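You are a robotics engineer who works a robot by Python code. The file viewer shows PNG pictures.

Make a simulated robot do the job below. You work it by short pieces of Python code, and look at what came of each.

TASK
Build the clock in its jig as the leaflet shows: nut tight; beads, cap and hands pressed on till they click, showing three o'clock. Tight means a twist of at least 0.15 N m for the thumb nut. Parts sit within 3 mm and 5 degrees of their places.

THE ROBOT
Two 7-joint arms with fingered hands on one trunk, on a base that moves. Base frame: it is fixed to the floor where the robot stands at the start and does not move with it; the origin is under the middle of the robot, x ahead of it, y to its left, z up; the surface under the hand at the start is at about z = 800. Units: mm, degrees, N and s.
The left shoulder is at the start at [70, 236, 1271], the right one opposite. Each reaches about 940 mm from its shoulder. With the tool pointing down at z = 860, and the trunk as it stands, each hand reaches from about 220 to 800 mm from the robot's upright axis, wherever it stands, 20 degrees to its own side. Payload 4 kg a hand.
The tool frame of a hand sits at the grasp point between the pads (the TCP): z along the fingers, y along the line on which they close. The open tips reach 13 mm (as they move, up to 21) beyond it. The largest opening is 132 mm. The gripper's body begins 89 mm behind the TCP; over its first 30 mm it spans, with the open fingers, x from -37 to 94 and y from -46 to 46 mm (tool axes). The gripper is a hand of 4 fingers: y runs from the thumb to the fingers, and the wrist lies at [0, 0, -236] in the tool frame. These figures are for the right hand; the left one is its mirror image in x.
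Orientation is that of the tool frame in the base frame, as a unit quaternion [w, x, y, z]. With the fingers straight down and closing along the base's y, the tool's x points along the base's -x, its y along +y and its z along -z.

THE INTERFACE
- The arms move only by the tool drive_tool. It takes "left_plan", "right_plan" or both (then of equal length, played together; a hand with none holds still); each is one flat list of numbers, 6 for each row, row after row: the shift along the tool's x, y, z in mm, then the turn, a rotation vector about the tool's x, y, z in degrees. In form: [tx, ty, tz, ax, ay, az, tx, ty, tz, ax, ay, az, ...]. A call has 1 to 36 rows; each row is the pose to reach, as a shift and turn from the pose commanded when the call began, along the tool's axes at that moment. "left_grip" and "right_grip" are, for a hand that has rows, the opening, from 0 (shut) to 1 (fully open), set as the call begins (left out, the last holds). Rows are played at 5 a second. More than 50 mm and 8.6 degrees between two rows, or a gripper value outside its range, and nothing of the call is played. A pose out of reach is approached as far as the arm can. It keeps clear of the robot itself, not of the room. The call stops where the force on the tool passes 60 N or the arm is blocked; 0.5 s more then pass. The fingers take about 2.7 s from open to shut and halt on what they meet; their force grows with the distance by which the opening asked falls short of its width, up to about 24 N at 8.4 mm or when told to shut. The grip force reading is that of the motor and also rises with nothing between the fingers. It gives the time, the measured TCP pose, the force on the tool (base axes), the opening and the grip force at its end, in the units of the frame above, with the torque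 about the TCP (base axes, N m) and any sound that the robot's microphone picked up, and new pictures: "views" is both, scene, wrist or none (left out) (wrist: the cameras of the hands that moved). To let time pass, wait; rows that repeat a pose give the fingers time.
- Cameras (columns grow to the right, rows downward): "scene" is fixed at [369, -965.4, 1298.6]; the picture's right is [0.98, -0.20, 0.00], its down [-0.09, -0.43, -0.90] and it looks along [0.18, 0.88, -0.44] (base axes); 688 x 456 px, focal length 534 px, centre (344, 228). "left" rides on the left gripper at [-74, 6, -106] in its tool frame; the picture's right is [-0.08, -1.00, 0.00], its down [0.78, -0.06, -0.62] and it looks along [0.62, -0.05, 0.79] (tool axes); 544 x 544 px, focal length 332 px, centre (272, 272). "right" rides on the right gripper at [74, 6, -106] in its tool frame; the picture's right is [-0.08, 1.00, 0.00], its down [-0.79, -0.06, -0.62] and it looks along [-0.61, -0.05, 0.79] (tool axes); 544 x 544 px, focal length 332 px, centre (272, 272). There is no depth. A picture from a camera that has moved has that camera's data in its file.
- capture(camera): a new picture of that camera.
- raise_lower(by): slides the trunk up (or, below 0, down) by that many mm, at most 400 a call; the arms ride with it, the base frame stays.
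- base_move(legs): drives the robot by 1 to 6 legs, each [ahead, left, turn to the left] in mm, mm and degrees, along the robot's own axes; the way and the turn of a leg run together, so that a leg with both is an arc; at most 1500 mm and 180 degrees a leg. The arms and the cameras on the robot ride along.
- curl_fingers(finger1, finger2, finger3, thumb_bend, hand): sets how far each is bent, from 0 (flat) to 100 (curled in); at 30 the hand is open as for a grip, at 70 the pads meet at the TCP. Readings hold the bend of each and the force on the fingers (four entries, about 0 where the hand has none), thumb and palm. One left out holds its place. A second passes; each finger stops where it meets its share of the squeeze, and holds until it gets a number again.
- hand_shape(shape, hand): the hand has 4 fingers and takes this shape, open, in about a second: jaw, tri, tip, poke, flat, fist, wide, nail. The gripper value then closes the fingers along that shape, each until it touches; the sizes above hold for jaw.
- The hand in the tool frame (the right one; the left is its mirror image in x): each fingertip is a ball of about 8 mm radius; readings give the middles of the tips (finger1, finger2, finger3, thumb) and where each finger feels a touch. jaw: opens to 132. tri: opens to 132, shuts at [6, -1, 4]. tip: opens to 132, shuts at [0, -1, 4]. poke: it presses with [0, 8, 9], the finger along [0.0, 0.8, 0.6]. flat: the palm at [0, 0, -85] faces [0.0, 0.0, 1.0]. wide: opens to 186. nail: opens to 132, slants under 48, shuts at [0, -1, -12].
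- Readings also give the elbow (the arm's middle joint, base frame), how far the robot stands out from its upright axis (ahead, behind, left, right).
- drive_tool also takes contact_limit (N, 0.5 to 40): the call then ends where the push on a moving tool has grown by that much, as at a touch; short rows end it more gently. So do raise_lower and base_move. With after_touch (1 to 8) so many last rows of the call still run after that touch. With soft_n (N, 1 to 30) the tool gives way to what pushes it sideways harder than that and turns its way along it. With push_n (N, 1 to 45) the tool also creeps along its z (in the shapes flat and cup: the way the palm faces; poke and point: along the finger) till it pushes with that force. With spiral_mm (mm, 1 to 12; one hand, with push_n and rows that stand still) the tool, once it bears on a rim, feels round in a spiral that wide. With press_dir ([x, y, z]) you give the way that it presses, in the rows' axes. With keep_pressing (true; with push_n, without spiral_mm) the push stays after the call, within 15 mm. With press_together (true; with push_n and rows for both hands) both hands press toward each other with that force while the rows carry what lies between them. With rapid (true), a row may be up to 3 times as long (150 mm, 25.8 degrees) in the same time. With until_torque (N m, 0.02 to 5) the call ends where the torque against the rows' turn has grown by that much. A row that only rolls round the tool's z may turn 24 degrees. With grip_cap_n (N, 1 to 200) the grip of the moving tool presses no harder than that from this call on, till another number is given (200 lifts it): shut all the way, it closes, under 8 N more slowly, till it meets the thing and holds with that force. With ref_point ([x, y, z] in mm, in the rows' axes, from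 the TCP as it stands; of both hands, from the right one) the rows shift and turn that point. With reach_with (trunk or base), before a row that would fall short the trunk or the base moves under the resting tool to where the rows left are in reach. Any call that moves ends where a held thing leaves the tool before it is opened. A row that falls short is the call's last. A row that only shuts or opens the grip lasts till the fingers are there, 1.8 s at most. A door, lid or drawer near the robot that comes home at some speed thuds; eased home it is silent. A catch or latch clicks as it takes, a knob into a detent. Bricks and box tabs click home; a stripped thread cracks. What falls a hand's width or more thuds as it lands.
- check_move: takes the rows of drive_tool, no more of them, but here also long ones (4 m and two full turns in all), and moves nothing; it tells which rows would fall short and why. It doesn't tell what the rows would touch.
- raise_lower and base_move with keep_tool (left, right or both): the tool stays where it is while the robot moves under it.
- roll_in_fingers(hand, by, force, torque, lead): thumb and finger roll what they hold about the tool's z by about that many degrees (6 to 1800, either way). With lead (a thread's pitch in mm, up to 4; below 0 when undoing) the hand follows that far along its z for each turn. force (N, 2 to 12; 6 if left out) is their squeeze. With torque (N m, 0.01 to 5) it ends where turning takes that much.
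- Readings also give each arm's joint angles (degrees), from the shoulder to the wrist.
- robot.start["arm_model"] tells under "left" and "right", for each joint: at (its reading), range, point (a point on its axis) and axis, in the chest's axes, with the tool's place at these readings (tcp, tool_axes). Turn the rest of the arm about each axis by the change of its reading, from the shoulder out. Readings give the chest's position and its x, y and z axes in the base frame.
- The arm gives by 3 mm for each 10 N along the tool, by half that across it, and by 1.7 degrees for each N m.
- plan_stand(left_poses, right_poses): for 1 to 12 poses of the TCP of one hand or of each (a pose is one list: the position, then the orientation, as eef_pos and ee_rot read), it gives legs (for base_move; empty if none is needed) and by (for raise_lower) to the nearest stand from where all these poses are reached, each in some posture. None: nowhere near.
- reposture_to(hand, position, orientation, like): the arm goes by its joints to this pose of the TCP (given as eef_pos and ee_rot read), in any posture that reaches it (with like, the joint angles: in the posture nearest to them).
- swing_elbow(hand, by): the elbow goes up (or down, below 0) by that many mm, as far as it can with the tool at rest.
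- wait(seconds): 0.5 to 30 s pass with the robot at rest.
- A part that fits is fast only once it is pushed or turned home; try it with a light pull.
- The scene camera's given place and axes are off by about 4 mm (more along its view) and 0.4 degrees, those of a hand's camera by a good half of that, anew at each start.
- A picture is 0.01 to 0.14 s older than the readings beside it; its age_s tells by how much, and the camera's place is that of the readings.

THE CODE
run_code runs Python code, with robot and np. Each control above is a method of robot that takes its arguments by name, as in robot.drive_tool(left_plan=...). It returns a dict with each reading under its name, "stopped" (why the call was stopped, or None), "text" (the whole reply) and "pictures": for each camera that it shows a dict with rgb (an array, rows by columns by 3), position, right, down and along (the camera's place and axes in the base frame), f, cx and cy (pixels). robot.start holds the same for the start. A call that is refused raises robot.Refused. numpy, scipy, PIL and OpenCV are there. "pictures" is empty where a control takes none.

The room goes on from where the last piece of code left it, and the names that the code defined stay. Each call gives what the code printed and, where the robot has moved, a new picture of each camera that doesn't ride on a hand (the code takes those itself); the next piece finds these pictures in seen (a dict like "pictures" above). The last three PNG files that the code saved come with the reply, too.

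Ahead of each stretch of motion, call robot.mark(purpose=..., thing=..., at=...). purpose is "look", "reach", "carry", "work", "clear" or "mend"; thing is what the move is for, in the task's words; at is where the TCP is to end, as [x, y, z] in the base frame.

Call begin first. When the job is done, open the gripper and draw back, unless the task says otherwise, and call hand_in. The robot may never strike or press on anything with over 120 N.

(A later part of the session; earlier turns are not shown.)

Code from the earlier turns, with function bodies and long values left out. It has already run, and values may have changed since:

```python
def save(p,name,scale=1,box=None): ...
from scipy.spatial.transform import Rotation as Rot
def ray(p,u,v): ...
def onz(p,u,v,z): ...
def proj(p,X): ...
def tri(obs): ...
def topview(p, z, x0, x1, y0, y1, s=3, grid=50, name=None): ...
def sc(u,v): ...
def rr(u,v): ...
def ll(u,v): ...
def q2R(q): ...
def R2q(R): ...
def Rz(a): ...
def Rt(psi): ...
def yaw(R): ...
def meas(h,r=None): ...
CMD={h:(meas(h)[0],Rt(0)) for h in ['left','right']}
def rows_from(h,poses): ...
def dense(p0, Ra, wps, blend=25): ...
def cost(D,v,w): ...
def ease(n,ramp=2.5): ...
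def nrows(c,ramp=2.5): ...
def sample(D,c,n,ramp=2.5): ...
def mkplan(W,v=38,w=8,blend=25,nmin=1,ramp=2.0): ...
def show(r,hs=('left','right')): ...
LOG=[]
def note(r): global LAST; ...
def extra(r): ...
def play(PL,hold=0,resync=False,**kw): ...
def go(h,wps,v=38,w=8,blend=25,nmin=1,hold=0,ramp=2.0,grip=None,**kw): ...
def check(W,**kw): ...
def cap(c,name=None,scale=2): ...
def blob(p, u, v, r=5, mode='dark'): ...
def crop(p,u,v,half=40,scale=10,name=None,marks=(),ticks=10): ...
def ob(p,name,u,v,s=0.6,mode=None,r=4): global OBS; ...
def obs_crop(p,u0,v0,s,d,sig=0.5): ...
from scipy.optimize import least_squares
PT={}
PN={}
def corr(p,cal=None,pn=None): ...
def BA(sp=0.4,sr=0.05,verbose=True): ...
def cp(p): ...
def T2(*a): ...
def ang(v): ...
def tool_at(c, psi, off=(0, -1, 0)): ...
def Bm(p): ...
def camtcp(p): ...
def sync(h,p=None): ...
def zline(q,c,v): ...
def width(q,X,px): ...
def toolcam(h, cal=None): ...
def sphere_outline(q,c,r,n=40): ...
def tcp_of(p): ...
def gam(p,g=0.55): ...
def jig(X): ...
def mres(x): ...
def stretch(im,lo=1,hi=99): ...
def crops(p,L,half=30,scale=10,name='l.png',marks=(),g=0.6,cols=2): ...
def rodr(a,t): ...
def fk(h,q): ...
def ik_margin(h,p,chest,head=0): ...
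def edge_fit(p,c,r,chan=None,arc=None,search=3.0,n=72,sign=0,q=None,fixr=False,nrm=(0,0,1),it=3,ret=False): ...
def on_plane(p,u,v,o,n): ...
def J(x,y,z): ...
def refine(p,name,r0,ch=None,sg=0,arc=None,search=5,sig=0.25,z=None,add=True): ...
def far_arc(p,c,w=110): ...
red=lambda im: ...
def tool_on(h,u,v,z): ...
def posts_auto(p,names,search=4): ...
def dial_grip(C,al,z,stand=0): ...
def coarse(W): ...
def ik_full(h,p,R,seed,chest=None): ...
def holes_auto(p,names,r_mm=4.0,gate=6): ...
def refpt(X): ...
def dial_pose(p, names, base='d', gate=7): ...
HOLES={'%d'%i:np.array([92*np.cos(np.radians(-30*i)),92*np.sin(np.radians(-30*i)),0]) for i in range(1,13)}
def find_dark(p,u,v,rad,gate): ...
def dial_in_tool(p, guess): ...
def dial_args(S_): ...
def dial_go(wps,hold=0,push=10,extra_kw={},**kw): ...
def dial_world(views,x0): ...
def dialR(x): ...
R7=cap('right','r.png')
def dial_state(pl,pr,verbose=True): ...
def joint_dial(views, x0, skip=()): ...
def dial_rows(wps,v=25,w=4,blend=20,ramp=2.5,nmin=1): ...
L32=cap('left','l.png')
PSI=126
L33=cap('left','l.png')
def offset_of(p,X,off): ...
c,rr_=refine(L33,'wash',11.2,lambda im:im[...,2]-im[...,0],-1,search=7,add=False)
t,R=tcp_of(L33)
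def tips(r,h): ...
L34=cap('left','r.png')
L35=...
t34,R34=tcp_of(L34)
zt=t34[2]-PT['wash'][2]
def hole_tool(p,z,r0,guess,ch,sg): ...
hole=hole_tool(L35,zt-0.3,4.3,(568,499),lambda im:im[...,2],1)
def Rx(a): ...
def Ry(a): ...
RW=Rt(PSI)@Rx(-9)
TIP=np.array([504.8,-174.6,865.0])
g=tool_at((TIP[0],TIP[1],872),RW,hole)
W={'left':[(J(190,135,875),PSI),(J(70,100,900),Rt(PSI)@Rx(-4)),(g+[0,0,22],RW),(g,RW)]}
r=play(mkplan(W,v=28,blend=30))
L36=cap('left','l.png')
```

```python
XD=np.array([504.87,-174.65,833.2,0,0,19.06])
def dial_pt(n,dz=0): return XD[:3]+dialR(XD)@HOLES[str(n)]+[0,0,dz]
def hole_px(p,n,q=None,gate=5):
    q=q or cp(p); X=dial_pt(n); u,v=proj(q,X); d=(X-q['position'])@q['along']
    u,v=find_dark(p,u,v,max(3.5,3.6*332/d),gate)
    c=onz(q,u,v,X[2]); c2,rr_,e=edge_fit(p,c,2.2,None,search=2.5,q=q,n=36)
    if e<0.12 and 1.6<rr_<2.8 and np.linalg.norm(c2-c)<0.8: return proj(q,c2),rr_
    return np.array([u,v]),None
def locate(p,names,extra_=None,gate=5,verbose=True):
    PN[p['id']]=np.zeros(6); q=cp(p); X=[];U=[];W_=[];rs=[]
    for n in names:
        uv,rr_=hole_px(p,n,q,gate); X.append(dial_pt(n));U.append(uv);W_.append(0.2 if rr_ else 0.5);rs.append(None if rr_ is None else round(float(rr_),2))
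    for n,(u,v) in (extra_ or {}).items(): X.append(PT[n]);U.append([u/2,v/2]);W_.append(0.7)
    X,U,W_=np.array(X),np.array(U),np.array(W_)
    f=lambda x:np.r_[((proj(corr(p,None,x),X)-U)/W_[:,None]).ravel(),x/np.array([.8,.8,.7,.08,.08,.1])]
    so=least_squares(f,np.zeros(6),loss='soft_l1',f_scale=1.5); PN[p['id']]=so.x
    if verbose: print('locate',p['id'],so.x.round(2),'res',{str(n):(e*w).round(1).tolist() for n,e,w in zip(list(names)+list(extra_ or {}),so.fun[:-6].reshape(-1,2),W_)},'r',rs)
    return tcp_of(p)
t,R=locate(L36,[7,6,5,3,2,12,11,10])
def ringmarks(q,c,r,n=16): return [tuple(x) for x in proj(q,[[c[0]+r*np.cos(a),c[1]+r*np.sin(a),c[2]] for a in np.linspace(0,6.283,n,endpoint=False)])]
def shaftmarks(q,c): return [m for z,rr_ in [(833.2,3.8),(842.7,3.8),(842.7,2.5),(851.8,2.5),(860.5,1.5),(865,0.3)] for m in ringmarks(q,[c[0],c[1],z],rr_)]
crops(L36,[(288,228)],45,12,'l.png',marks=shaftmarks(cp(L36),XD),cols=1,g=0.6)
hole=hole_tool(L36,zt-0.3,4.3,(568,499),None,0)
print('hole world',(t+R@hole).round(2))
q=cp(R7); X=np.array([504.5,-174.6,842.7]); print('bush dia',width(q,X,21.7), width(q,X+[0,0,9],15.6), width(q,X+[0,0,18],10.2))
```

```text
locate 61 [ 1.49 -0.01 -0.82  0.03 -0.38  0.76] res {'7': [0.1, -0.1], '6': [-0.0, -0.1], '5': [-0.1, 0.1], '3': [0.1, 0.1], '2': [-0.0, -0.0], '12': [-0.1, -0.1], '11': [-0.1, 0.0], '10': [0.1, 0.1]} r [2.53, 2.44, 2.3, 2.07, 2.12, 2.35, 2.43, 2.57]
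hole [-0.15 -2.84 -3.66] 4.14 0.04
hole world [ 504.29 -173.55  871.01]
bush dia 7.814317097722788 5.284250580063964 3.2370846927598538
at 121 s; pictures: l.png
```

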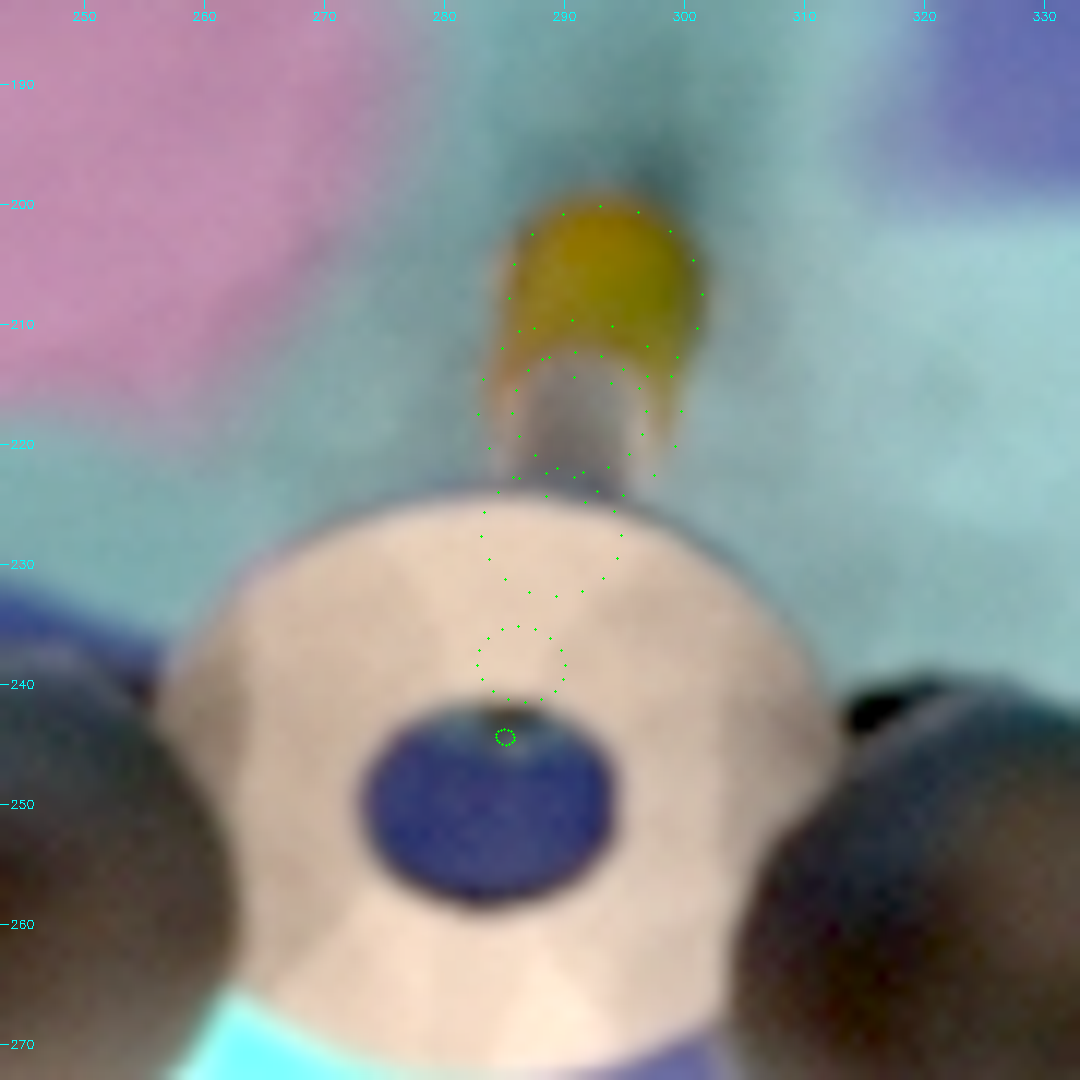

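```python
PN[L36['id']]=np.zeros(6)
G36={'7':(277,35),'6':(204,256),'5':(245,443),'3':(477,653),'2':(625,679),'12':(927,556),'11':(1033,377),'10':(1022,125)}
x=joint_dial([(L36,G36,dict(sNR=(212,499))),(L32,{'11':(257,572),'12':(314,661),'1':(302,731)},dict(sFL=(307,409),hh=(492,372),mh=(674,209),tB=(417,483),tD=(826,506),sFR=(365,752)))],XD)
XD=np.array([x[0],x[1],833.2,0,0,x[5]])
t,R=locate(L36,[7,6,5,3,2,12,11,10]); hw=t+R@hole; d=XD[:3]-hw; d[2]=0; print(hw,d)
CMD['left']=(t,CMD['left'][1])
r=go('left',[(t+d+[0,0,-4],None),(t+d+[0,0,846-hw[2]],None)],v=4.5,blend=3,contact_limit=2.5)
L37=cap('left','l.png')
t,R=locate(L37,[6,5,3,2,12,11]); hw=t+R@hole; print(hw,XD[:3]-hw)
crops(L37,[(286,255)],40,14,'r.png',marks=shaftmarks(cp(L37),XD),cols=1,g=0.6)
```

```text
dial [ 5.0499e+02 -1.7557e+02  8.3352e+02  1.6000e-01  5.1000e-01  1.9870e+01] sd [0.21 0.46 0.44 0.12 0.15 0.08] chi 127.6 30 feat res [ 1.4  2.  -0.   0.  -0.2 -0.4  0.1 -0.7 -0.4  0.3 -0.5  0.4 -0.1  0.5]
locate 61 [ 0.36  0.43 -0.27 -0.07  0.    0.09] res {'7': [0.0, 0.0], '6': [0.1, -0.1], '5': [-0.0, 0.0], '3': [0.0, 0.1], '2': [-0.0, 0.0], '12': [0.0, 0.0], '11': [-0.0, 0.0], '10': [-0.0, -0.1]} r [2.53, 2.44, 2.3, 2.07, 2.12, 2.35, 2.43, 2.57]
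[ 504.51965371 -174.41072437  871.00693741] [ 0.46879053 -1.15787684  0.        ]
t 123.2 stopped: None {}
  left pos [ 502.4 -176.5  841.6] dcmd [ 0.1  1.2 -1.2] yaw 125.8 z [-0.127 -0.094 -0.987] F [0.0, -1.0, -0.2] M [0.01, -0.02, 0.02] w 12.0 g 5.1
   ["left joints allow a turn about the tool's z of: [220.0, -160.0]"]
pic 62 left
Traceback (most recent call last):
  File "code73", line 10, in <module>
    t,R=locate(L37,[6,5,3,2,12,11]); hw=t+R@hole; print(hw,XD[:3]-hw)
        ~~~~~~^^^^^^^^^^^^^^^^^^^^^
  File "code72", line 13, in locate
    uv,rr_=hole_px(p,n,q,gate); X.append(dial_pt(n));U.append(uv);W_.append(0.2 if rr_ else 0.5);rs.append(None if rr_ is None else round(float(rr_),2))
           ~~~~~~~^^^^^^^^^^^^
  File "code72", line 6, in hole_px
    u,v=find_dark(p,u,v,max(3.5,3.6*332/d),gate)
        ~~~~~~~~~^^^^^^^^^^^^^^^^^^^^^^^^^^^^^^^
  File "code52", line 9, in find_dark
    k=np.unravel_index(sub.argmin(),sub.shape); return blob(p,max(j0-gate,0)+k[1]+0.5,max(i0-gate,0)+k[0]+0.5,rad)
                       ~~~~~~~~~~^^
ValueError: attempt to get argmin of an empty sequence
at 123 s; pictures: scene, l.png
```

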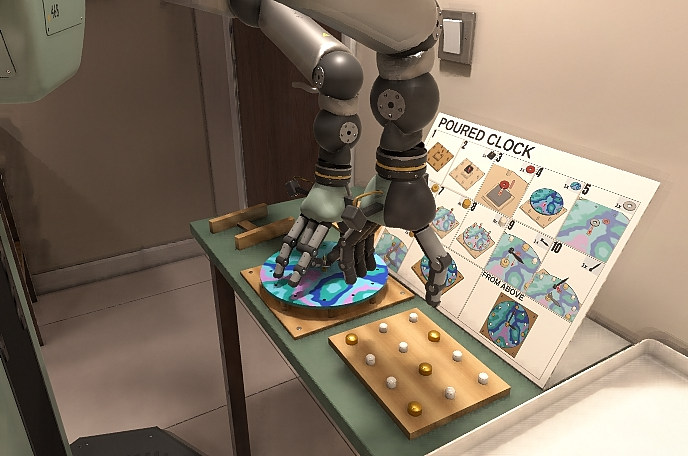

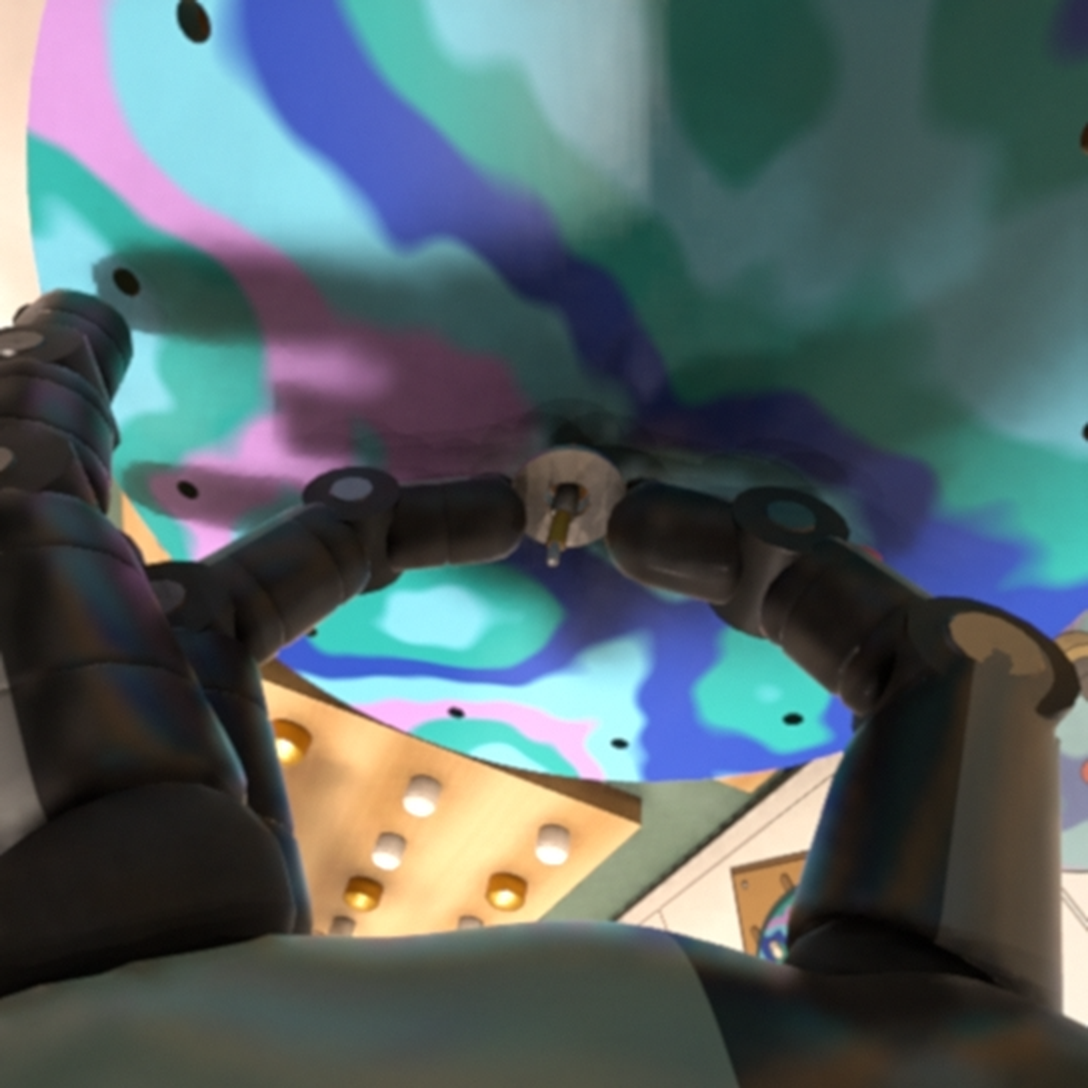

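```python
FILLED=set()
def locate(p,names=None,extra_=None,gate=6,verbose=True):
    PN[p['id']]=np.zeros(6); names=names or [n for n in range(1,13) if n not in FILLED]
    for rnd in range(2):
        q=cp(p); X=[];U=[];W_=[];N=[]
        for n in names:
            P_=dial_pt(n); u,v=proj(q,P_)
            if not(7<u<537 and 7<v<470) or (P_-q['position'])@q['along']<40: continue
            try: uv,rr_=hole_px(p,n,q,gate if rnd==0 else 2)
            except Exception: continue
            if rr_ is None: continue
            # must be darker than its surround
            g=p['rgb'].max(2).astype(float); ring=np.array(ringmarks(q,onz(q,*uv,P_[2]),4.0)); ring=np.clip(ring,0,543).astype(int)
            if g[int(uv[1]),int(uv[0])]>0.8*np.percentile(g[ring[:,1],ring[:,0]],20): continue
            X.append(P_);U.append(uv);W_.append(0.2);N.append(n)
        for n,(u,v) in (extra_ or {}).items(): X.append(PT[n]);U.append([u/2,v/2]);W_.append(0.7);N.append(n)
        if not X: print('locate: nothing'); return tcp_of(p)
        X,U,W_=np.array(X),np.array(U),np.array(W_)
        f=lambda x:np.r_[((proj(corr(p,None,x),X)-U)/W_[:,None]).ravel(),x/np.array([.8,.8,.7,.08,.08,.1])]
        so=least_squares(f,np.zeros(6),loss='soft_l1',f_scale=1.5); PN[p['id']]=so.x
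    if verbose: print('locate',p['id'],so.x.round(2),'res',{str(n):round(float(np.linalg.norm(e*w)),1) for n,e,w in zip(N,so.fun[:-6].reshape(-1,2),W_)})
    return tcp_of(p)
t,R=locate(L37); hw=t+R@hole; print(hw,XD[:3]-hw)
crops(L37,[(286,255)],40,14,'r.png',marks=shaftmarks(cp(L37),XD),cols=1,g=0.6)
```

```text
locate 62 [ 0.73  1.21  0.65 -0.03  0.04  0.06] res {'1': 0.1, '2': 0.0, '3': 0.1, '5': 0.0, '6': 0.1, '7': 0.0}
[ 505.71177484 -175.81586956  845.57535425] [ -0.7233306    0.24726835 -12.37535425]
at 123 s; pictures: r.png
```

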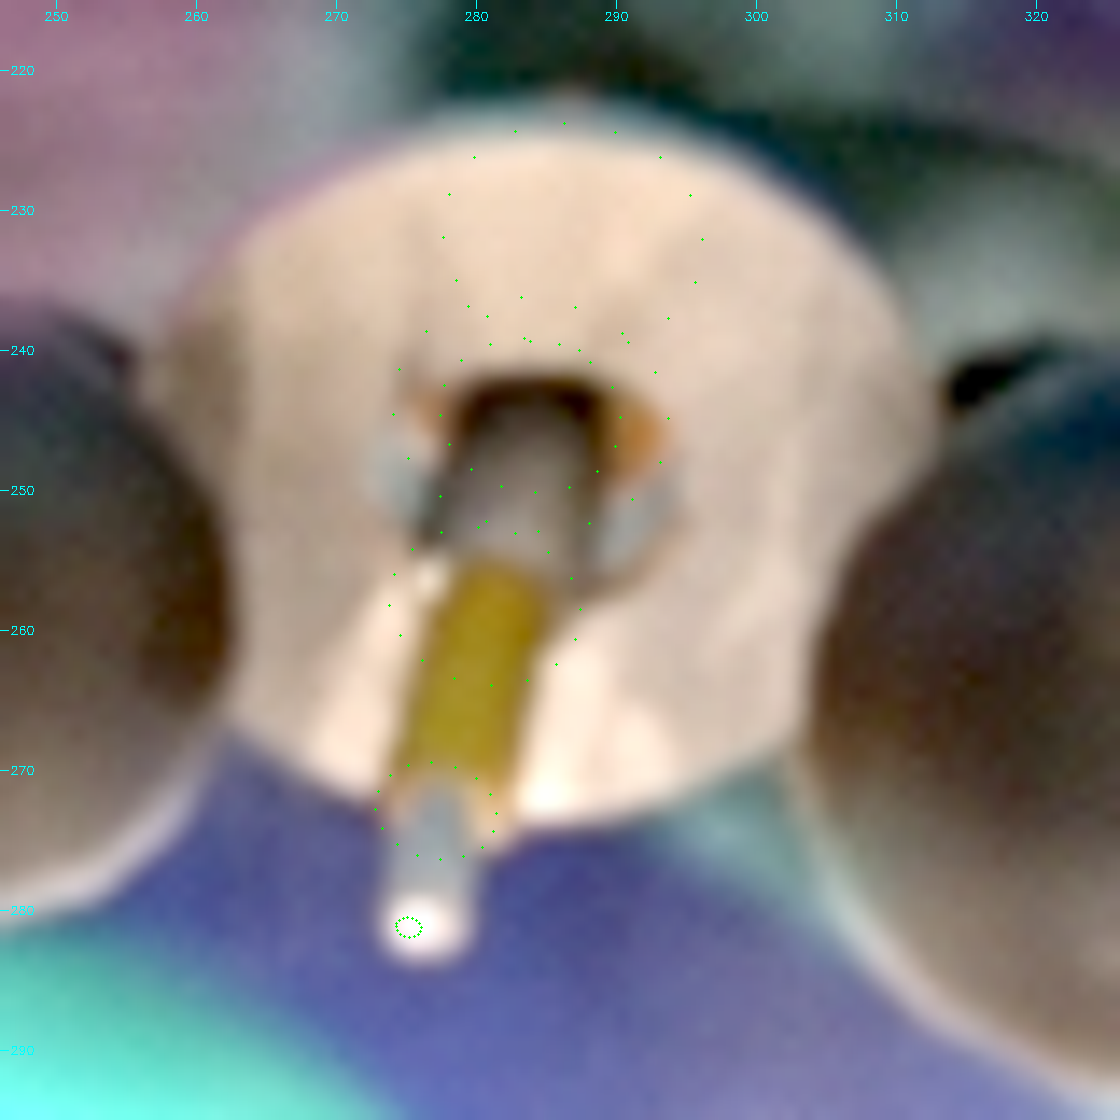

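```python
SH=np.array([505.25,-175.38,865.0]); d=SH-hw; d[2]=0
CMD['left']=(t,CMD['left'][1])
r=go('left',[(t+d+[0,0,-1],None),(t+d+[0,0,836.5-hw[2]],None)],v=2,blend=1,ramp=1.5,contact_limit=2.2); tips(r,'left')
L38=cap('left','l.png')
t,R=locate(L38); hw=t+R@hole; print(hw,SH-hw)
crops(L38,[(286,260)],40,14,'r.png',marks=shaftmarks(cp(L38),SH),cols=1,g=0.6)
```

```text
t 124.7 stopped: None {}
  left pos [ 501.9 -176.4  834.3] dcmd [-0.7  1.1  1. ] yaw 125.8 z [-0.125 -0.095 -0.988] F [-0.1, 0.9, -1.2] M [-0.02, 0.0, 0.03] w 12.0 g 5.5
   ["left joints allow a turn about the tool's z of: [220.0, -160.0]"]
  tips [[-23.6, 81.7, 2.5], [0.2, 13.2, -10.7], [23.1, 91.5, -2.9], [0.4, -18.8, -12.1]] forces [0.0, 3.8, 0.1, 0.1, 3.6, 0.0] touch [None, [-0.6, 7.9, -3.8], None, [-0.8, -13.1, -3.7]] mean None
pic 63 left
locate 63 [ 0.17  0.53 -1.16 -0.01 -0.01  0.1 ] res {'1': 0.1, '2': 0.0, '3': 0.1, '4': 0.1, '5': 0.1, '7': 0.1}
[ 504.78847016 -174.99908304  836.68544723] [ 0.46152984 -0.38091696 28.31455277]
at 125 s; pictures: scene, l.png, r.png
```

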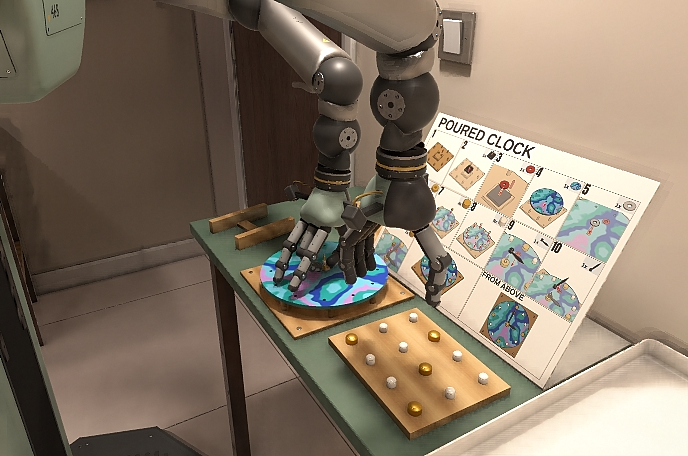

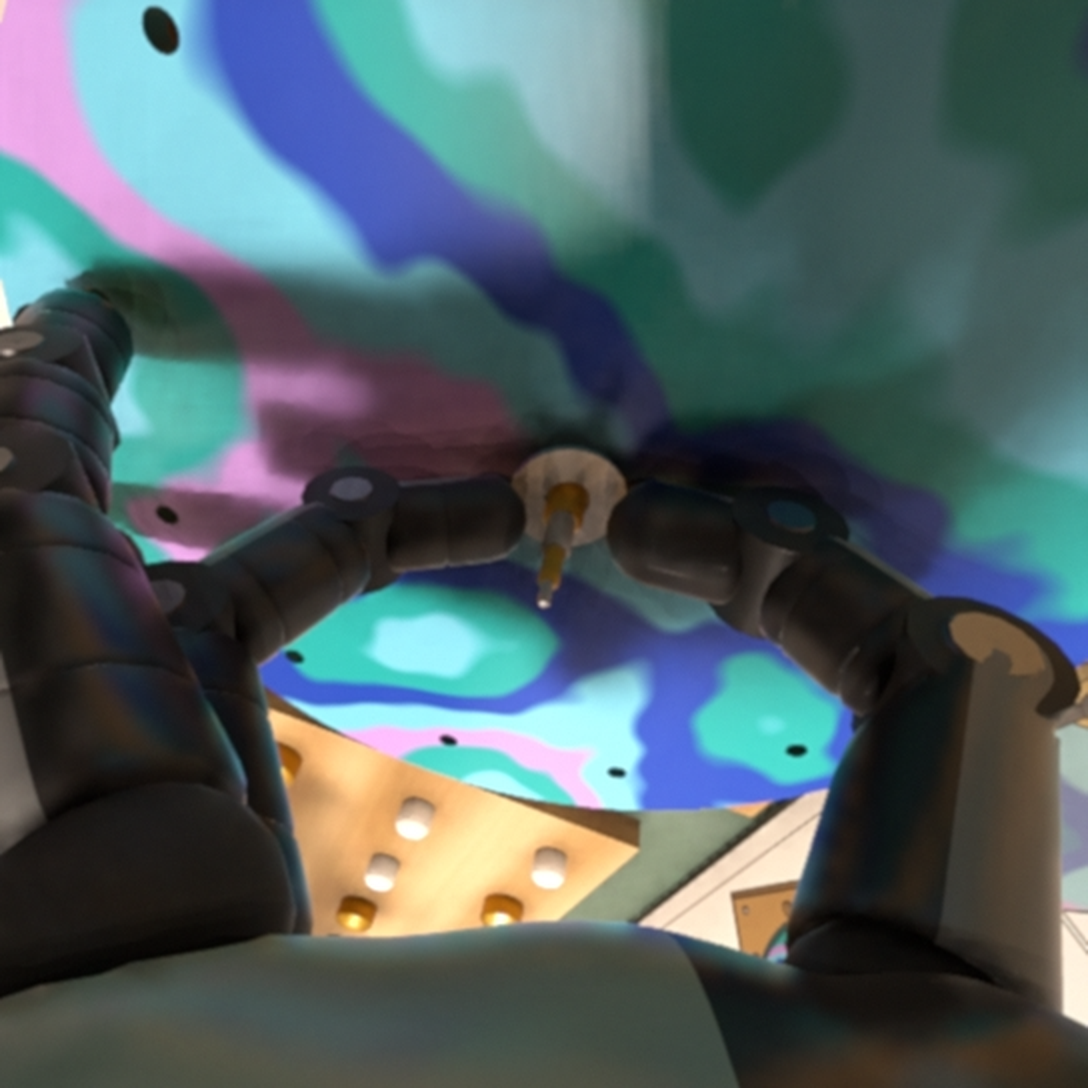

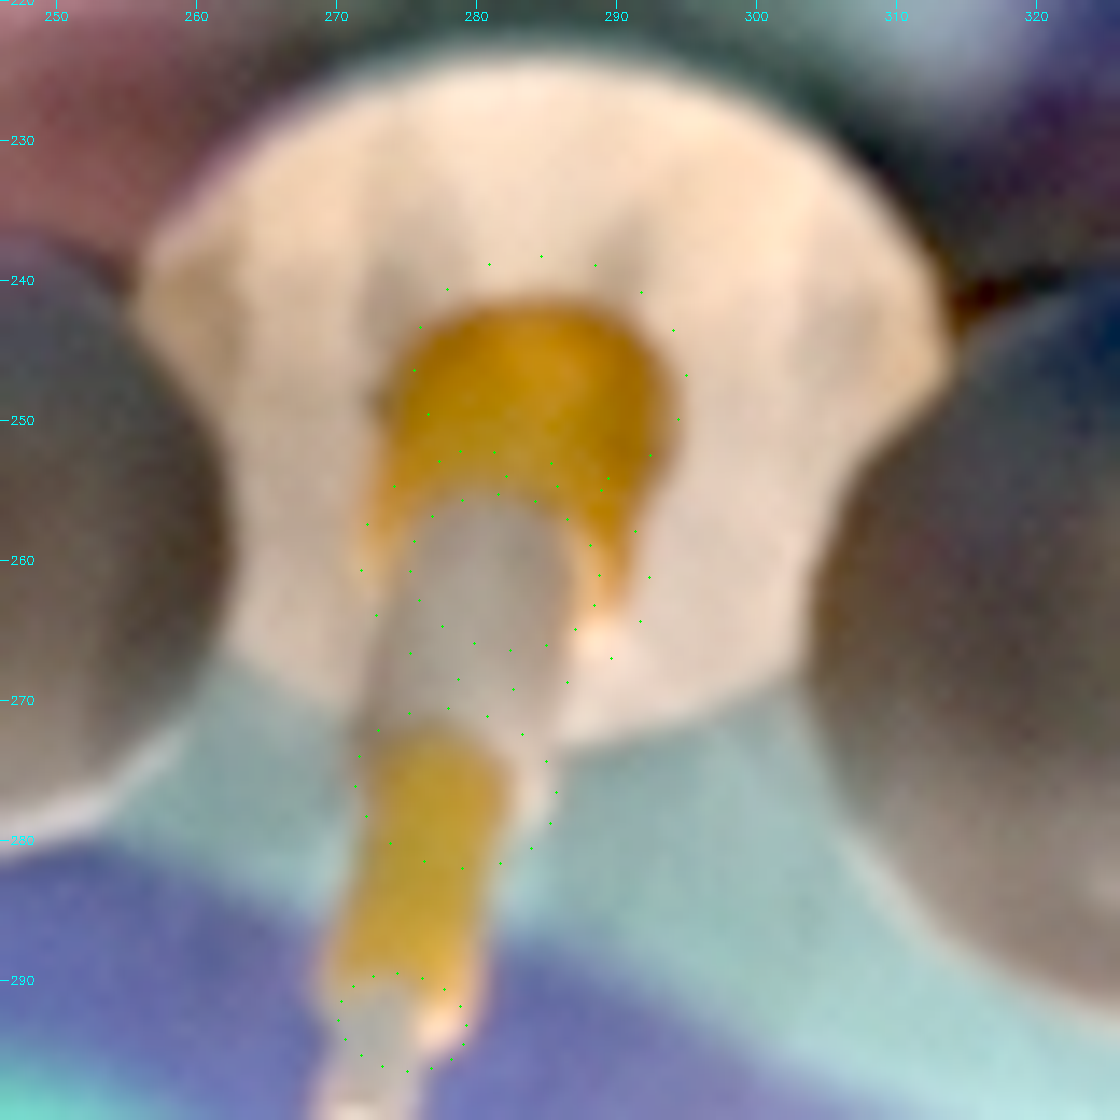

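```python
robot.mark(purpose='clear',thing='metal washer',at=[502,-176,885])
p0=CMD['left'][0]
r=go('left',[(p0,None)],nmin=1,hold=1,grip=37/132); tips(r,'left')
L39=cap('left','r.png')
CMD['left']=(t,CMD['left'][1]); p0=t
robot.mark(purpose='reach',thing='thumb nut',at=[674,113,806])
NUT=PT['nut']; PSI=194
W={'left':[(p0+[0,0,55],RW),(J(95,130,905),160),(J(215,210,875),PSI),(tool_at((NUT[0],NUT[1],850),PSI,(0,-0.8,0)),PSI),(tool_at((NUT[0],NUT[1],828),PSI,(0,-0.8,0)),PSI)]}
check(W,v=30)
r=play(mkplan(W,v=30,blend=25)); tips(r,'left'); print(r['left_joint angles'])
L40=cap('left','l.png')
```

```text
t 126.8 stopped: None {}
  left pos [ 502.3 -176.5  835.9] dcmd [-0.3  1.   2.6] yaw 125.8 z [-0.119 -0.092 -0.989] F [0.2, 0.0, 6.0] M [0.06, -0.12, 0.01] w 37.9 g 0.1
   ["left joints allow a turn about the tool's z of: [220.0, -160.0]"]
  tips [[-22.4, 101.9, -12.8], [-0.7, 26.2, -10.3], [23.2, 101.8, -11.9], [-0.2, -32.4, -12.5]] forces [0.0, 0.0, 0.0, 0.0, 5.3, 0.0] touch [None, None, None, [-0.3, -33.1, -3.1]] mean [-0.48, -0.02, 2.0]
pic 64 left
17 rows: every row is in reach
left fingertips at the last pose, as now bent (base frame): [[677.0, 7.0, 840.0], [681.0, 87.0, 838.0], [722.0, 18.0, 840.0], [668.0, 143.0, 839.0]]
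t 131.1 stopped: None {}
  left pos [675.9 113.2 825.6] dcmd [ 2.   1.  -2.4] yaw -166.2 z [ 0.008 -0.003 -1.   ] F [-1.0, -0.3, 0.0] M [-0.02, 0.0, 0.0] w 36.6 g 0.1
   ["left joints allow a turn about the tool's z of: [240.0, -150.0]"]
  tips [[-22.4, 101.9, -12.8], [-0.7, 26.2, -10.3], [22.8, 102.5, -11.8], [-0.4, -28.6, -12.7]] forces [0.1, 0.0, 0.0, 0.1, 0.0, 0.1] touch None mean None
[78.5, 16.4, -109.3, 45.5, -65.4, 7.1, 46.4]
pic 65 left
at 131 s; pictures: scene, r.png, l.png
```

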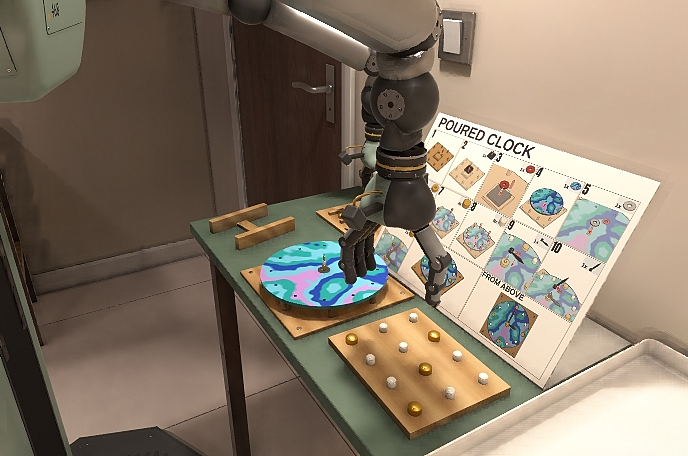

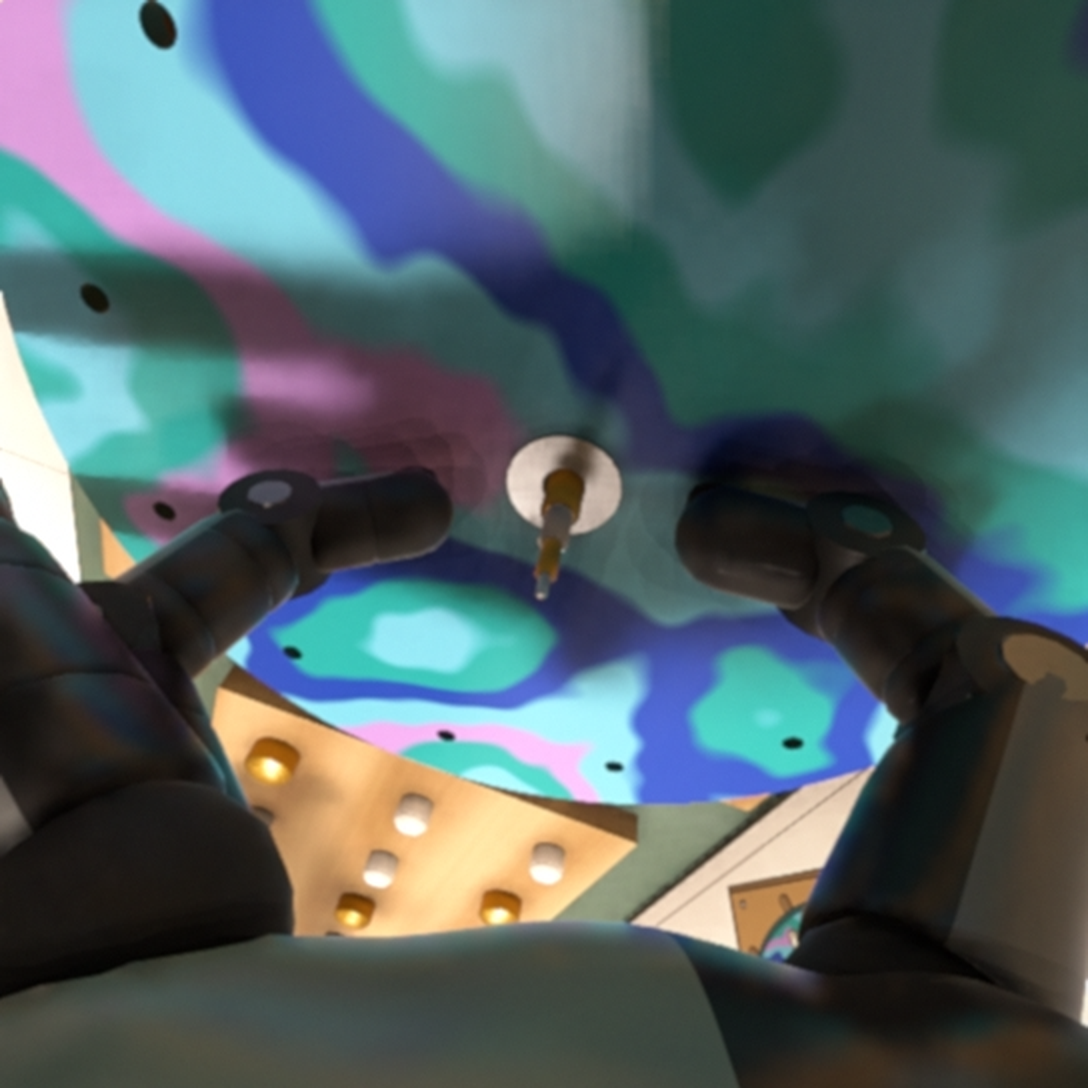

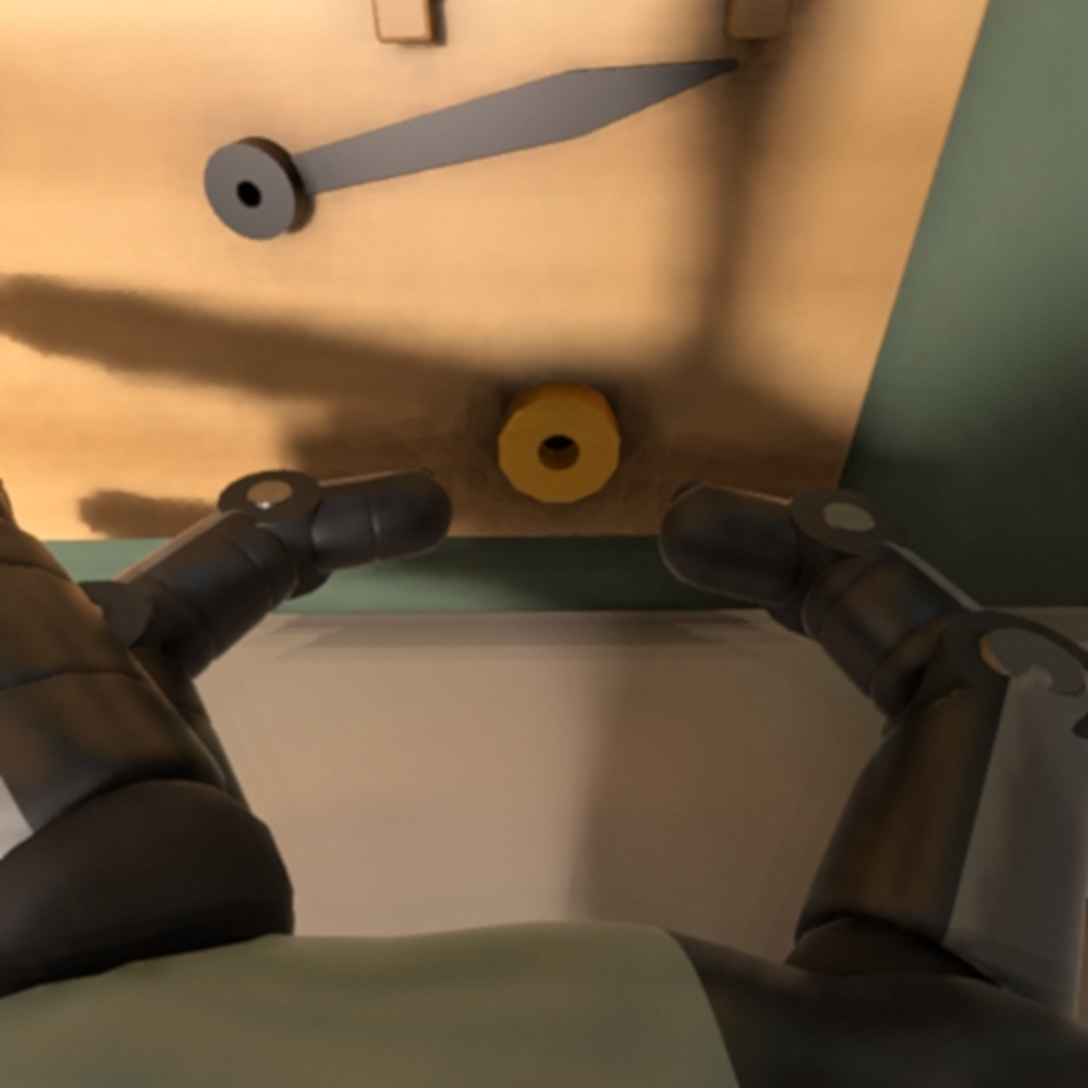

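```python
ob(L40,'mh',249/2,194/2,0.4); ob(L40,'mt',740/2,63/2,0.5); ob(L40,'nut',558.5/2,452/2,0.4)
BA(sp=0.6,sr=0.06,verbose=False); NUT=PT['nut']
print(edge_fit(L40,NUT,12,lambda im:im[...,0]-im[...,2],arc=far_arc(L40,NUT,100),search=3))
q=cp(L40); print('corners',[ (round(np.linalg.norm((onz(q,u/2,v/2,NUT[2])-NUT)[:2]),1),round(ang(onz(q,u/2,v/2,NUT[2])-NUT)-PSI)%30) for u,v in [(498,440),(503,470),(527,494),(557,503),(589,495),(612,473),(620,443)]])
t,R=tcp_of(L40); print(t,NUT,R.T@(NUT-t))
CMD['left']=(t,CMD['left'][1]); g=tool_at((NUT[0],NUT[1],805.7),PSI,(0,-1.3,0))
r=go('left',[(g+[0,0,12],None),(g,None)],v=6,blend=3,contact_limit=3)
g=CMD['left'][0]
r=go('left',[(g,None)],hold=5,grip=18/132,grip_cap_n=7); tips(r,'left')
L41=cap('left','l.png')
```

```text
left [-1.55  2.47  0.11 -0.42 -0.09  0.05] sd [0.26 0.32 0.35 0.05 0.05 0.05]
right [ 0.25  2.45  2.65 -0.08  0.12 -0.11] sd [0.46 0.47 0.47 0.06 0.06 0.06]
scene [ 4.98 -0.68  0.34  0.26  0.09 -0.03] sd [1.84 2.02 1.89 0.11 0.1  0.1 ]
cost 279.1 n 508
big [(27, 'sFL', array([1.5, 0.3])), (29, 'tB', array([-1.4,  0.4])), (41, 'wNL', array([-2.4, -0. ]))]
(array([673.73198307, 113.00820075, 815.65900398]), np.float64(12.371956860585055), 0.08561293155808603)
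corners [(np.float64(12.6), 21), (np.float64(12.3), 25), (np.float64(12.3), 2), (np.float64(12.8), 3), (np.float64(12.5), 6), (np.float64(12.3), 10), (np.float64(12.6), 14)]
[675.87882712 112.30416466 826.47827813] [673.68440035 112.9451742  815.65900398] [-2.04221997 -1.18979655 10.8026301 ]
t 132.6 stopped: None {}
  left pos [673.8 111.2 805.3] dcmd [-0.2 -0.5 -0.4] yaw -166.2 z [ 0.008 -0.003 -1.   ] F [-0.5, 0.6, -0.6] M [0.02, -0.01, -0.02] w 36.6 g 0.2
   ["left joints allow a turn about the tool's z of: [240.0, -150.0]"]
t 134.9 stopped: None {}
  left pos [673.7 110.6 809.8] dcmd [-0.3 -1.1  4.1] yaw -166.2 z [ 0.011 -0.011 -1.   ] F [-0.3, -1.1, 3.4] M [-0.22, -0.03, -0.01] w 17.0 g 0.7
   ["left joints allow a turn about the tool's z of: [240.0, -150.0]"]
  tips [[-22.7, 92.9, -5.3], [0.1, 15.0, -11.1], [23.6, 93.7, -3.9], [-0.1, -20.7, -12.6]] forces [0.8, 2.4, 1.3, 0.0, 1.4, 0.1] touch [[-23.0, 93.1, 2.9], [-0.6, 9.3, -5.8], [23.1, 93.4, 2.6], [0.9, -13.3, -6.7]] mean [-0.03, -0.27, 1.46]
pic 66 left
at 135 s; pictures: scene, l.png
```

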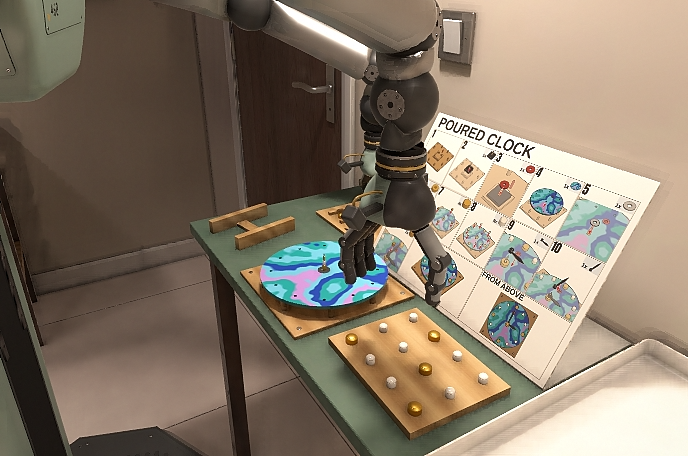

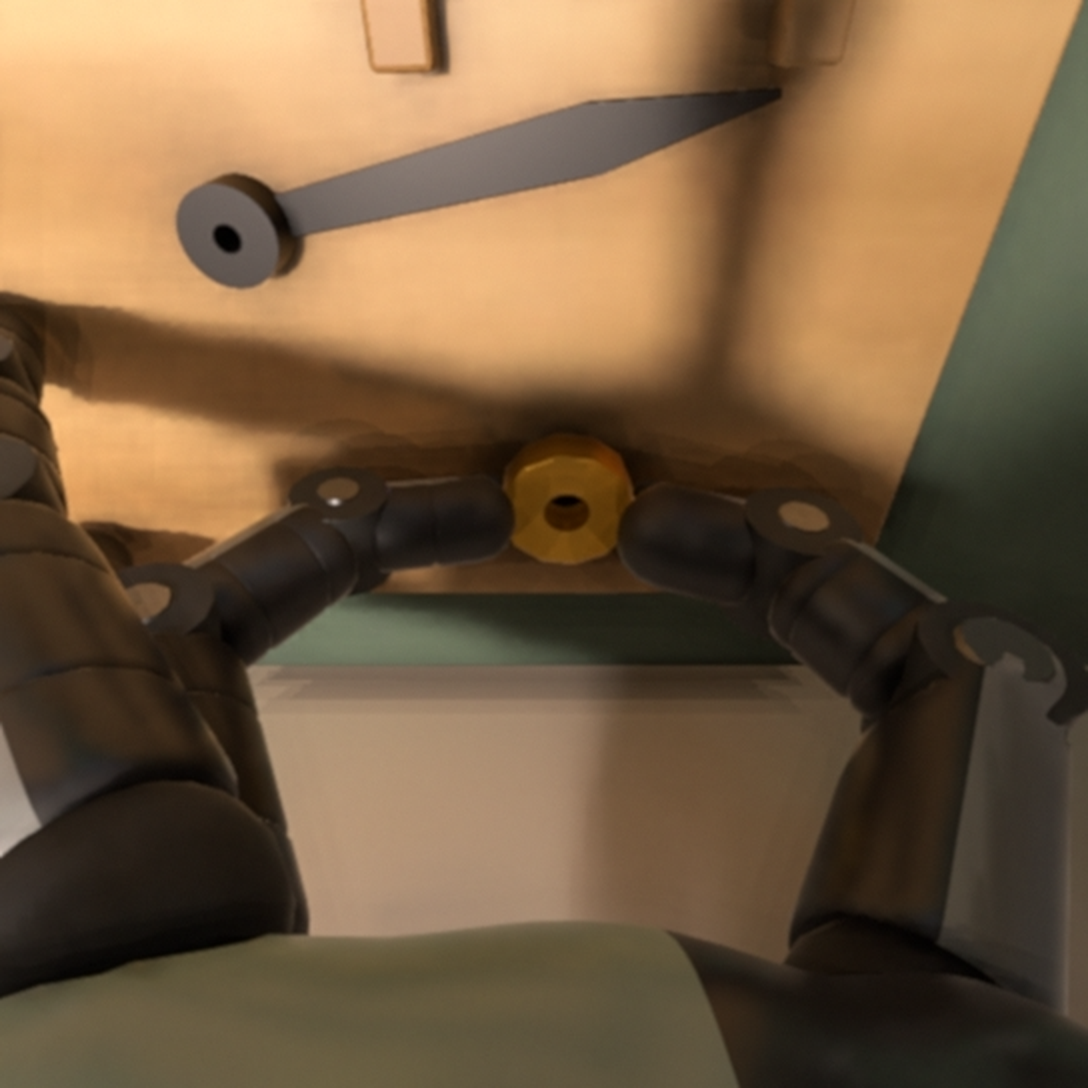

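```python
for x in LOG:
    if x['left_shape']=='nail': print(x['t'],x['left_grip_width'],x['left_grasp_force'],x['left_bend'],[round(f[1]) for f in x['left_fingertips']],x['left_finger forces'][:5],x['left_eef_pos'][2])
print(r['text'])
```

```text
31.5 128.5 0.0 [8.0, 30.0, 8.0, 32.0] [97, 72, 96, -71] [0.0, 0.0, 0.0, 0.1, 0.0] 933.6
34.0 131.7 0.1 [0.0, 30.0, 2.0, 30.0] [103, 74, 101, -75] [0.1, 0.1, 0.0, 0.0, 0.0] 934.7
37.3 39.2 0.1 [4.0, 62.0, 1.0, 43.0] [100, 29, 102, -30] [0.0, 0.0, 0.0, 0.1, 0.0] 831.1
38.6 39.2 0.0 [4.0, 62.0, 1.0, 43.0] [100, 29, 102, -30] [0.0, 0.1, 0.0, 0.0, 0.0] 809.5
40.3 39.4 0.0 [4.0, 63.0, 1.0, 44.0] [100, 27, 102, -29] [0.1, 1.9, 0.0, 0.0, 0.6] 805.4
42.3 22.0 4.6 [11.0, 70.0, 16.0, 50.0] [93, 18, 89, -23] [0.4, 4.2, 1.9, 0.0, 5.9] 805.7
43.5 21.6 5.2 [13.0, 70.0, 22.0, 51.0] [90, 18, 83, -23] [0.1, 4.4, 0.0, 0.0, 4.3] 833.4
47.0 21.2 4.9 [13.0, 70.0, 22.0, 51.0] [90, 18, 82, -23] [0.1, 4.1, 0.0, 0.0, 4.1] 868.2
50.3 21.3 5.2 [13.0, 70.0, 22.0, 51.0] [90, 18, 82, -23] [0.0, 4.5, 0.1, 0.0, 4.3] 821.7
53.0 35.4 0.1 [2.0, 64.0, 1.0, 46.0] [100, 26, 102, -27] [0.0, 0.0, 0.0, 0.0, 0.0] 821.1
57.0 35.4 0.0 [0.0, 64.0, 1.0, 46.0] [104, 26, 102, -27] [0.0, 0.0, 0.0, 0.0, 0.0] 889.0
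108.2 131.4 0.0 [4.0, 30.0, 4.0, 31.0] [99, 73, 101, -74] [0.0, 0.1, 0.0, 0.0, 0.1] 902.2
111.4 33.8 0.1 [1.0, 65.0, 0.0, 50.0] [104, 24, 103, -26] [0.1, 0.0, 0.0, 0.1, 0.1] 821.7
112.4 33.8 0.1 [1.0, 65.0, 0.0, 50.0] [104, 24, 103, -26] [0.1, 0.0, 0.0, 0.0, 0.0] 808.3
114.0 33.8 0.1 [1.0, 65.0, 0.0, 50.0] [104, 24, 103, -26] [0.1, 2.3, 0.0, 0.0, 1.1] 805.3
116.1 12.3 4.9 [6.0, 72.0, 11.0, 54.0] [98, 13, 93, -19] [3.2, 4.2, 0.7, 0.0, 4.2] 805.5
117.4 12.6 5.2 [23.0, 72.0, 12.0, 54.0] [82, 13, 92, -19] [0.1, 5.0, 0.0, 0.1, 5.0] 833.7
120.6 12.0 5.1 [23.0, 72.0, 12.0, 54.0] [82, 13, 92, -19] [0.1, 3.7, 0.0, 0.0, 3.7] 868.0
123.2 12.0 5.1 [23.0, 72.0, 12.0, 54.0] [82, 13, 92, -19] [0.0, 3.7, 0.0, 0.1, 3.7] 841.6
124.7 12.0 5.5 [23.0, 72.0, 12.0, 54.0] [82, 13, 92, -19] [0.0, 3.8, 0.1, 0.1, 3.6] 834.3
126.8 37.9 0.1 [2.0, 63.0, 1.0, 42.0] [102, 26, 102, -32] [0.0, 0.0, 0.0, 0.0, 5.3] 835.9
131.1 36.6 0.1 [2.0, 63.0, 1.0, 46.0] [102, 26, 102, -29] [0.1, 0.0, 0.0, 0.1, 0.0] 825.6
132.6 36.6 0.2 [2.0, 63.0, 1.0, 46.0] [102, 26, 102, -29] [0.1, 0.1, 0.1, 0.1, 0.1] 805.3
134.9 17.0 0.7 [11.0, 71.0, 11.0, 52.0] [93, 15, 94, -21] [0.8, 2.4, 1.3, 0.0, 1.4] 809.8
t: 134.9
left_eef_pos: [673.7, 110.6, 809.8]
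left_ee_rot: [0.006, 0.993, 0.12, 0.005]
left_ft_force: [-0.3, -1.1, 3.4]
left_mean force: [-0.03, -0.27, 1.46]
left_moment: [-0.22, -0.03, -0.01]
left_grip_width: 17.0
left_grasp_force: 0.7
left_shape: nail
left_bend: [11.0, 71.0, 11.0, 52.0]
left_finger forces: [0.8, 2.4, 1.3, 0.0, 1.4, 0.1]
left_fingertips: [[-22.7, 92.9, -5.3], [0.1, 15.0, -11.1], [23.6, 93.7, -3.9], [-0.1, -20.7, -12.6]]
left_touch: [[-23.0, 93.1, 2.9], [-0.6, 9.3, -5.8], [23.1, 93.4, 2.6], [0.9, -13.3, -6.7]]
left_joint angles: [76.5, 15.3, -109.5, 43.0, -63.5, 7.4, 45.5]
left_elbow: [419.2, 198.1, 1244.0]
right_eef_pos: [562.0, -394.6, 935.6]
right_ee_rot: [-0.003, -0.344, 0.939, -0.002]
right_ft_force: [-0.4, 0.8, 0.7]
right_mean force: [-0.15, 0.08, -0.24]
right_moment: [-0.01, 0.0, 0.0]
right_grip_width: 91.7
right_grasp_force: 0.1
right_shape: jaw
right_bend: [42.0, 42.0, 42.0, 42.0]
right_finger forces: [0.1, 0.0, 0.0, 0.0, 0.0, 0.0]
right_fingertips: [[23.0, 54.0, 4.6], [-0.4, 54.1, 5.5], [-22.6, 54.5, 5.0], [0.3, -56.3, 3.2]]
right_joint angles: [95.7, 45.9, -113.5, 94.8, -70.5, 2.1, 8.2]
right_elbow: [352.1, -563.1, 1345.8]
left joints allow a turn about the tool's z of: [240.0, -150.0]
trunk travel left (down, up): [-808.0, 132.0]
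robot x, y, heading: [19.9, -102.2, 0.2]
stands out: [709.0, 288.0, 377.0, 547.0]
chest position: [25.2, -101.2, 1331.3]
chest axes: [[1.0, 0.0001, -0.0038], [-0.0001, 1.0, 0.0008], [0.0038, -0.0008, 1.0]]
at 135 s; pictures: none, as the robot has not moved
```

```python
robot.mark(purpose='mend',thing='thumb nut',at=[674,112,807])
t,R=tcp_of(L41); q=cp(L41); c=onz(q,566.5/2,512/2,815.7); print('nut',c,R.T@(c-t))
RN=Rt(PSI)@Rx(-2.8)
CMD['left']=(np.array([t[0],t[1],809.5]),Rt(PSI))
g=tool_at((c[0],c[1],809.6),RN,(0,-2.0,-3))
go('left',[(CMD['left'][0],None)],hold=1,grip=31/132)
r=go('left',[(g,RN)],nmin=3,contact_limit=3); tips(r,'left')
g=CMD['left'][0]
r=go('left',[(g,None)],hold=3,grip=13/132,grip_cap_n=7); tips(r,'left'); print(r['left_bend'])
L41=cap('left','l.png')
```

```text
nut [673.07259125 111.05810239 815.7       ] [ 2.61200533e-04 -2.52941156e+00 -7.17122116e+00]
t 136.9 stopped: None {}
  left pos [673.6 110.5 809.6] dcmd [-0.2  2.   0.1] yaw -166.2 z [ 0.011 -0.011 -1.   ] F [-0.4, 0.7, -0.8] M [0.0, 0.01, 0.01] w 30.7 g 0.0
   ["left joints allow a turn about the tool's z of: [240.0, -150.0]"]
t 137.9 stopped: None {}
  left pos [673.4 112.1 806. ] dcmd [-0.2  3.1 -0.7] yaw -166.3 z [ 0.015 -0.044 -0.999] F [-0.2, 1.1, 3.7] M [0.09, 0.02, -0.01] w 31.0 g 0.0
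   ["left joints allow a turn about the tool's z of: [240.0, -360.0]"]
  tips [[-23.4, 101.4, -12.4], [0.2, 23.1, -10.3], [23.5, 103.1, -12.6], [-0.2, -25.5, -13.1]] forces [0.1, 0.0, 0.0, 0.0, 3.0, 0.1] touch [None, None, None, [0.1, -25.8, -3.9]] mean None
t 139.8 stopped: None {}
  left pos [674.5 110.6 805.7] dcmd [ 0.9  1.6 -1. ] yaw -166.3 z [ 0.019 -0.056 -0.998] F [-0.2, -0.1, 4.0] M [-0.32, -0.02, 0.06] w 17.5 g 6.9
   ["left joints allow a turn about the tool's z of: [240.0, -360.0]"]
  tips [[-22.8, 92.4, -3.7], [-0.2, 15.8, -11.4], [22.6, 92.8, -2.5], [0.4, -20.5, -12.8]] forces [2.2, 6.2, 1.4, 0.0, 6.2, 0.0] touch [[-22.7, 90.8, 2.8], [-0.2, 10.1, -9.8], [23.4, 90.3, 3.1], [1.0, -13.6, -9.7]] mean [0.06, 0.49, 3.04]
[12.0, 71.0, 12.0, 52.0]
pic 67 left
at 140 s; pictures: scene, l.png
```

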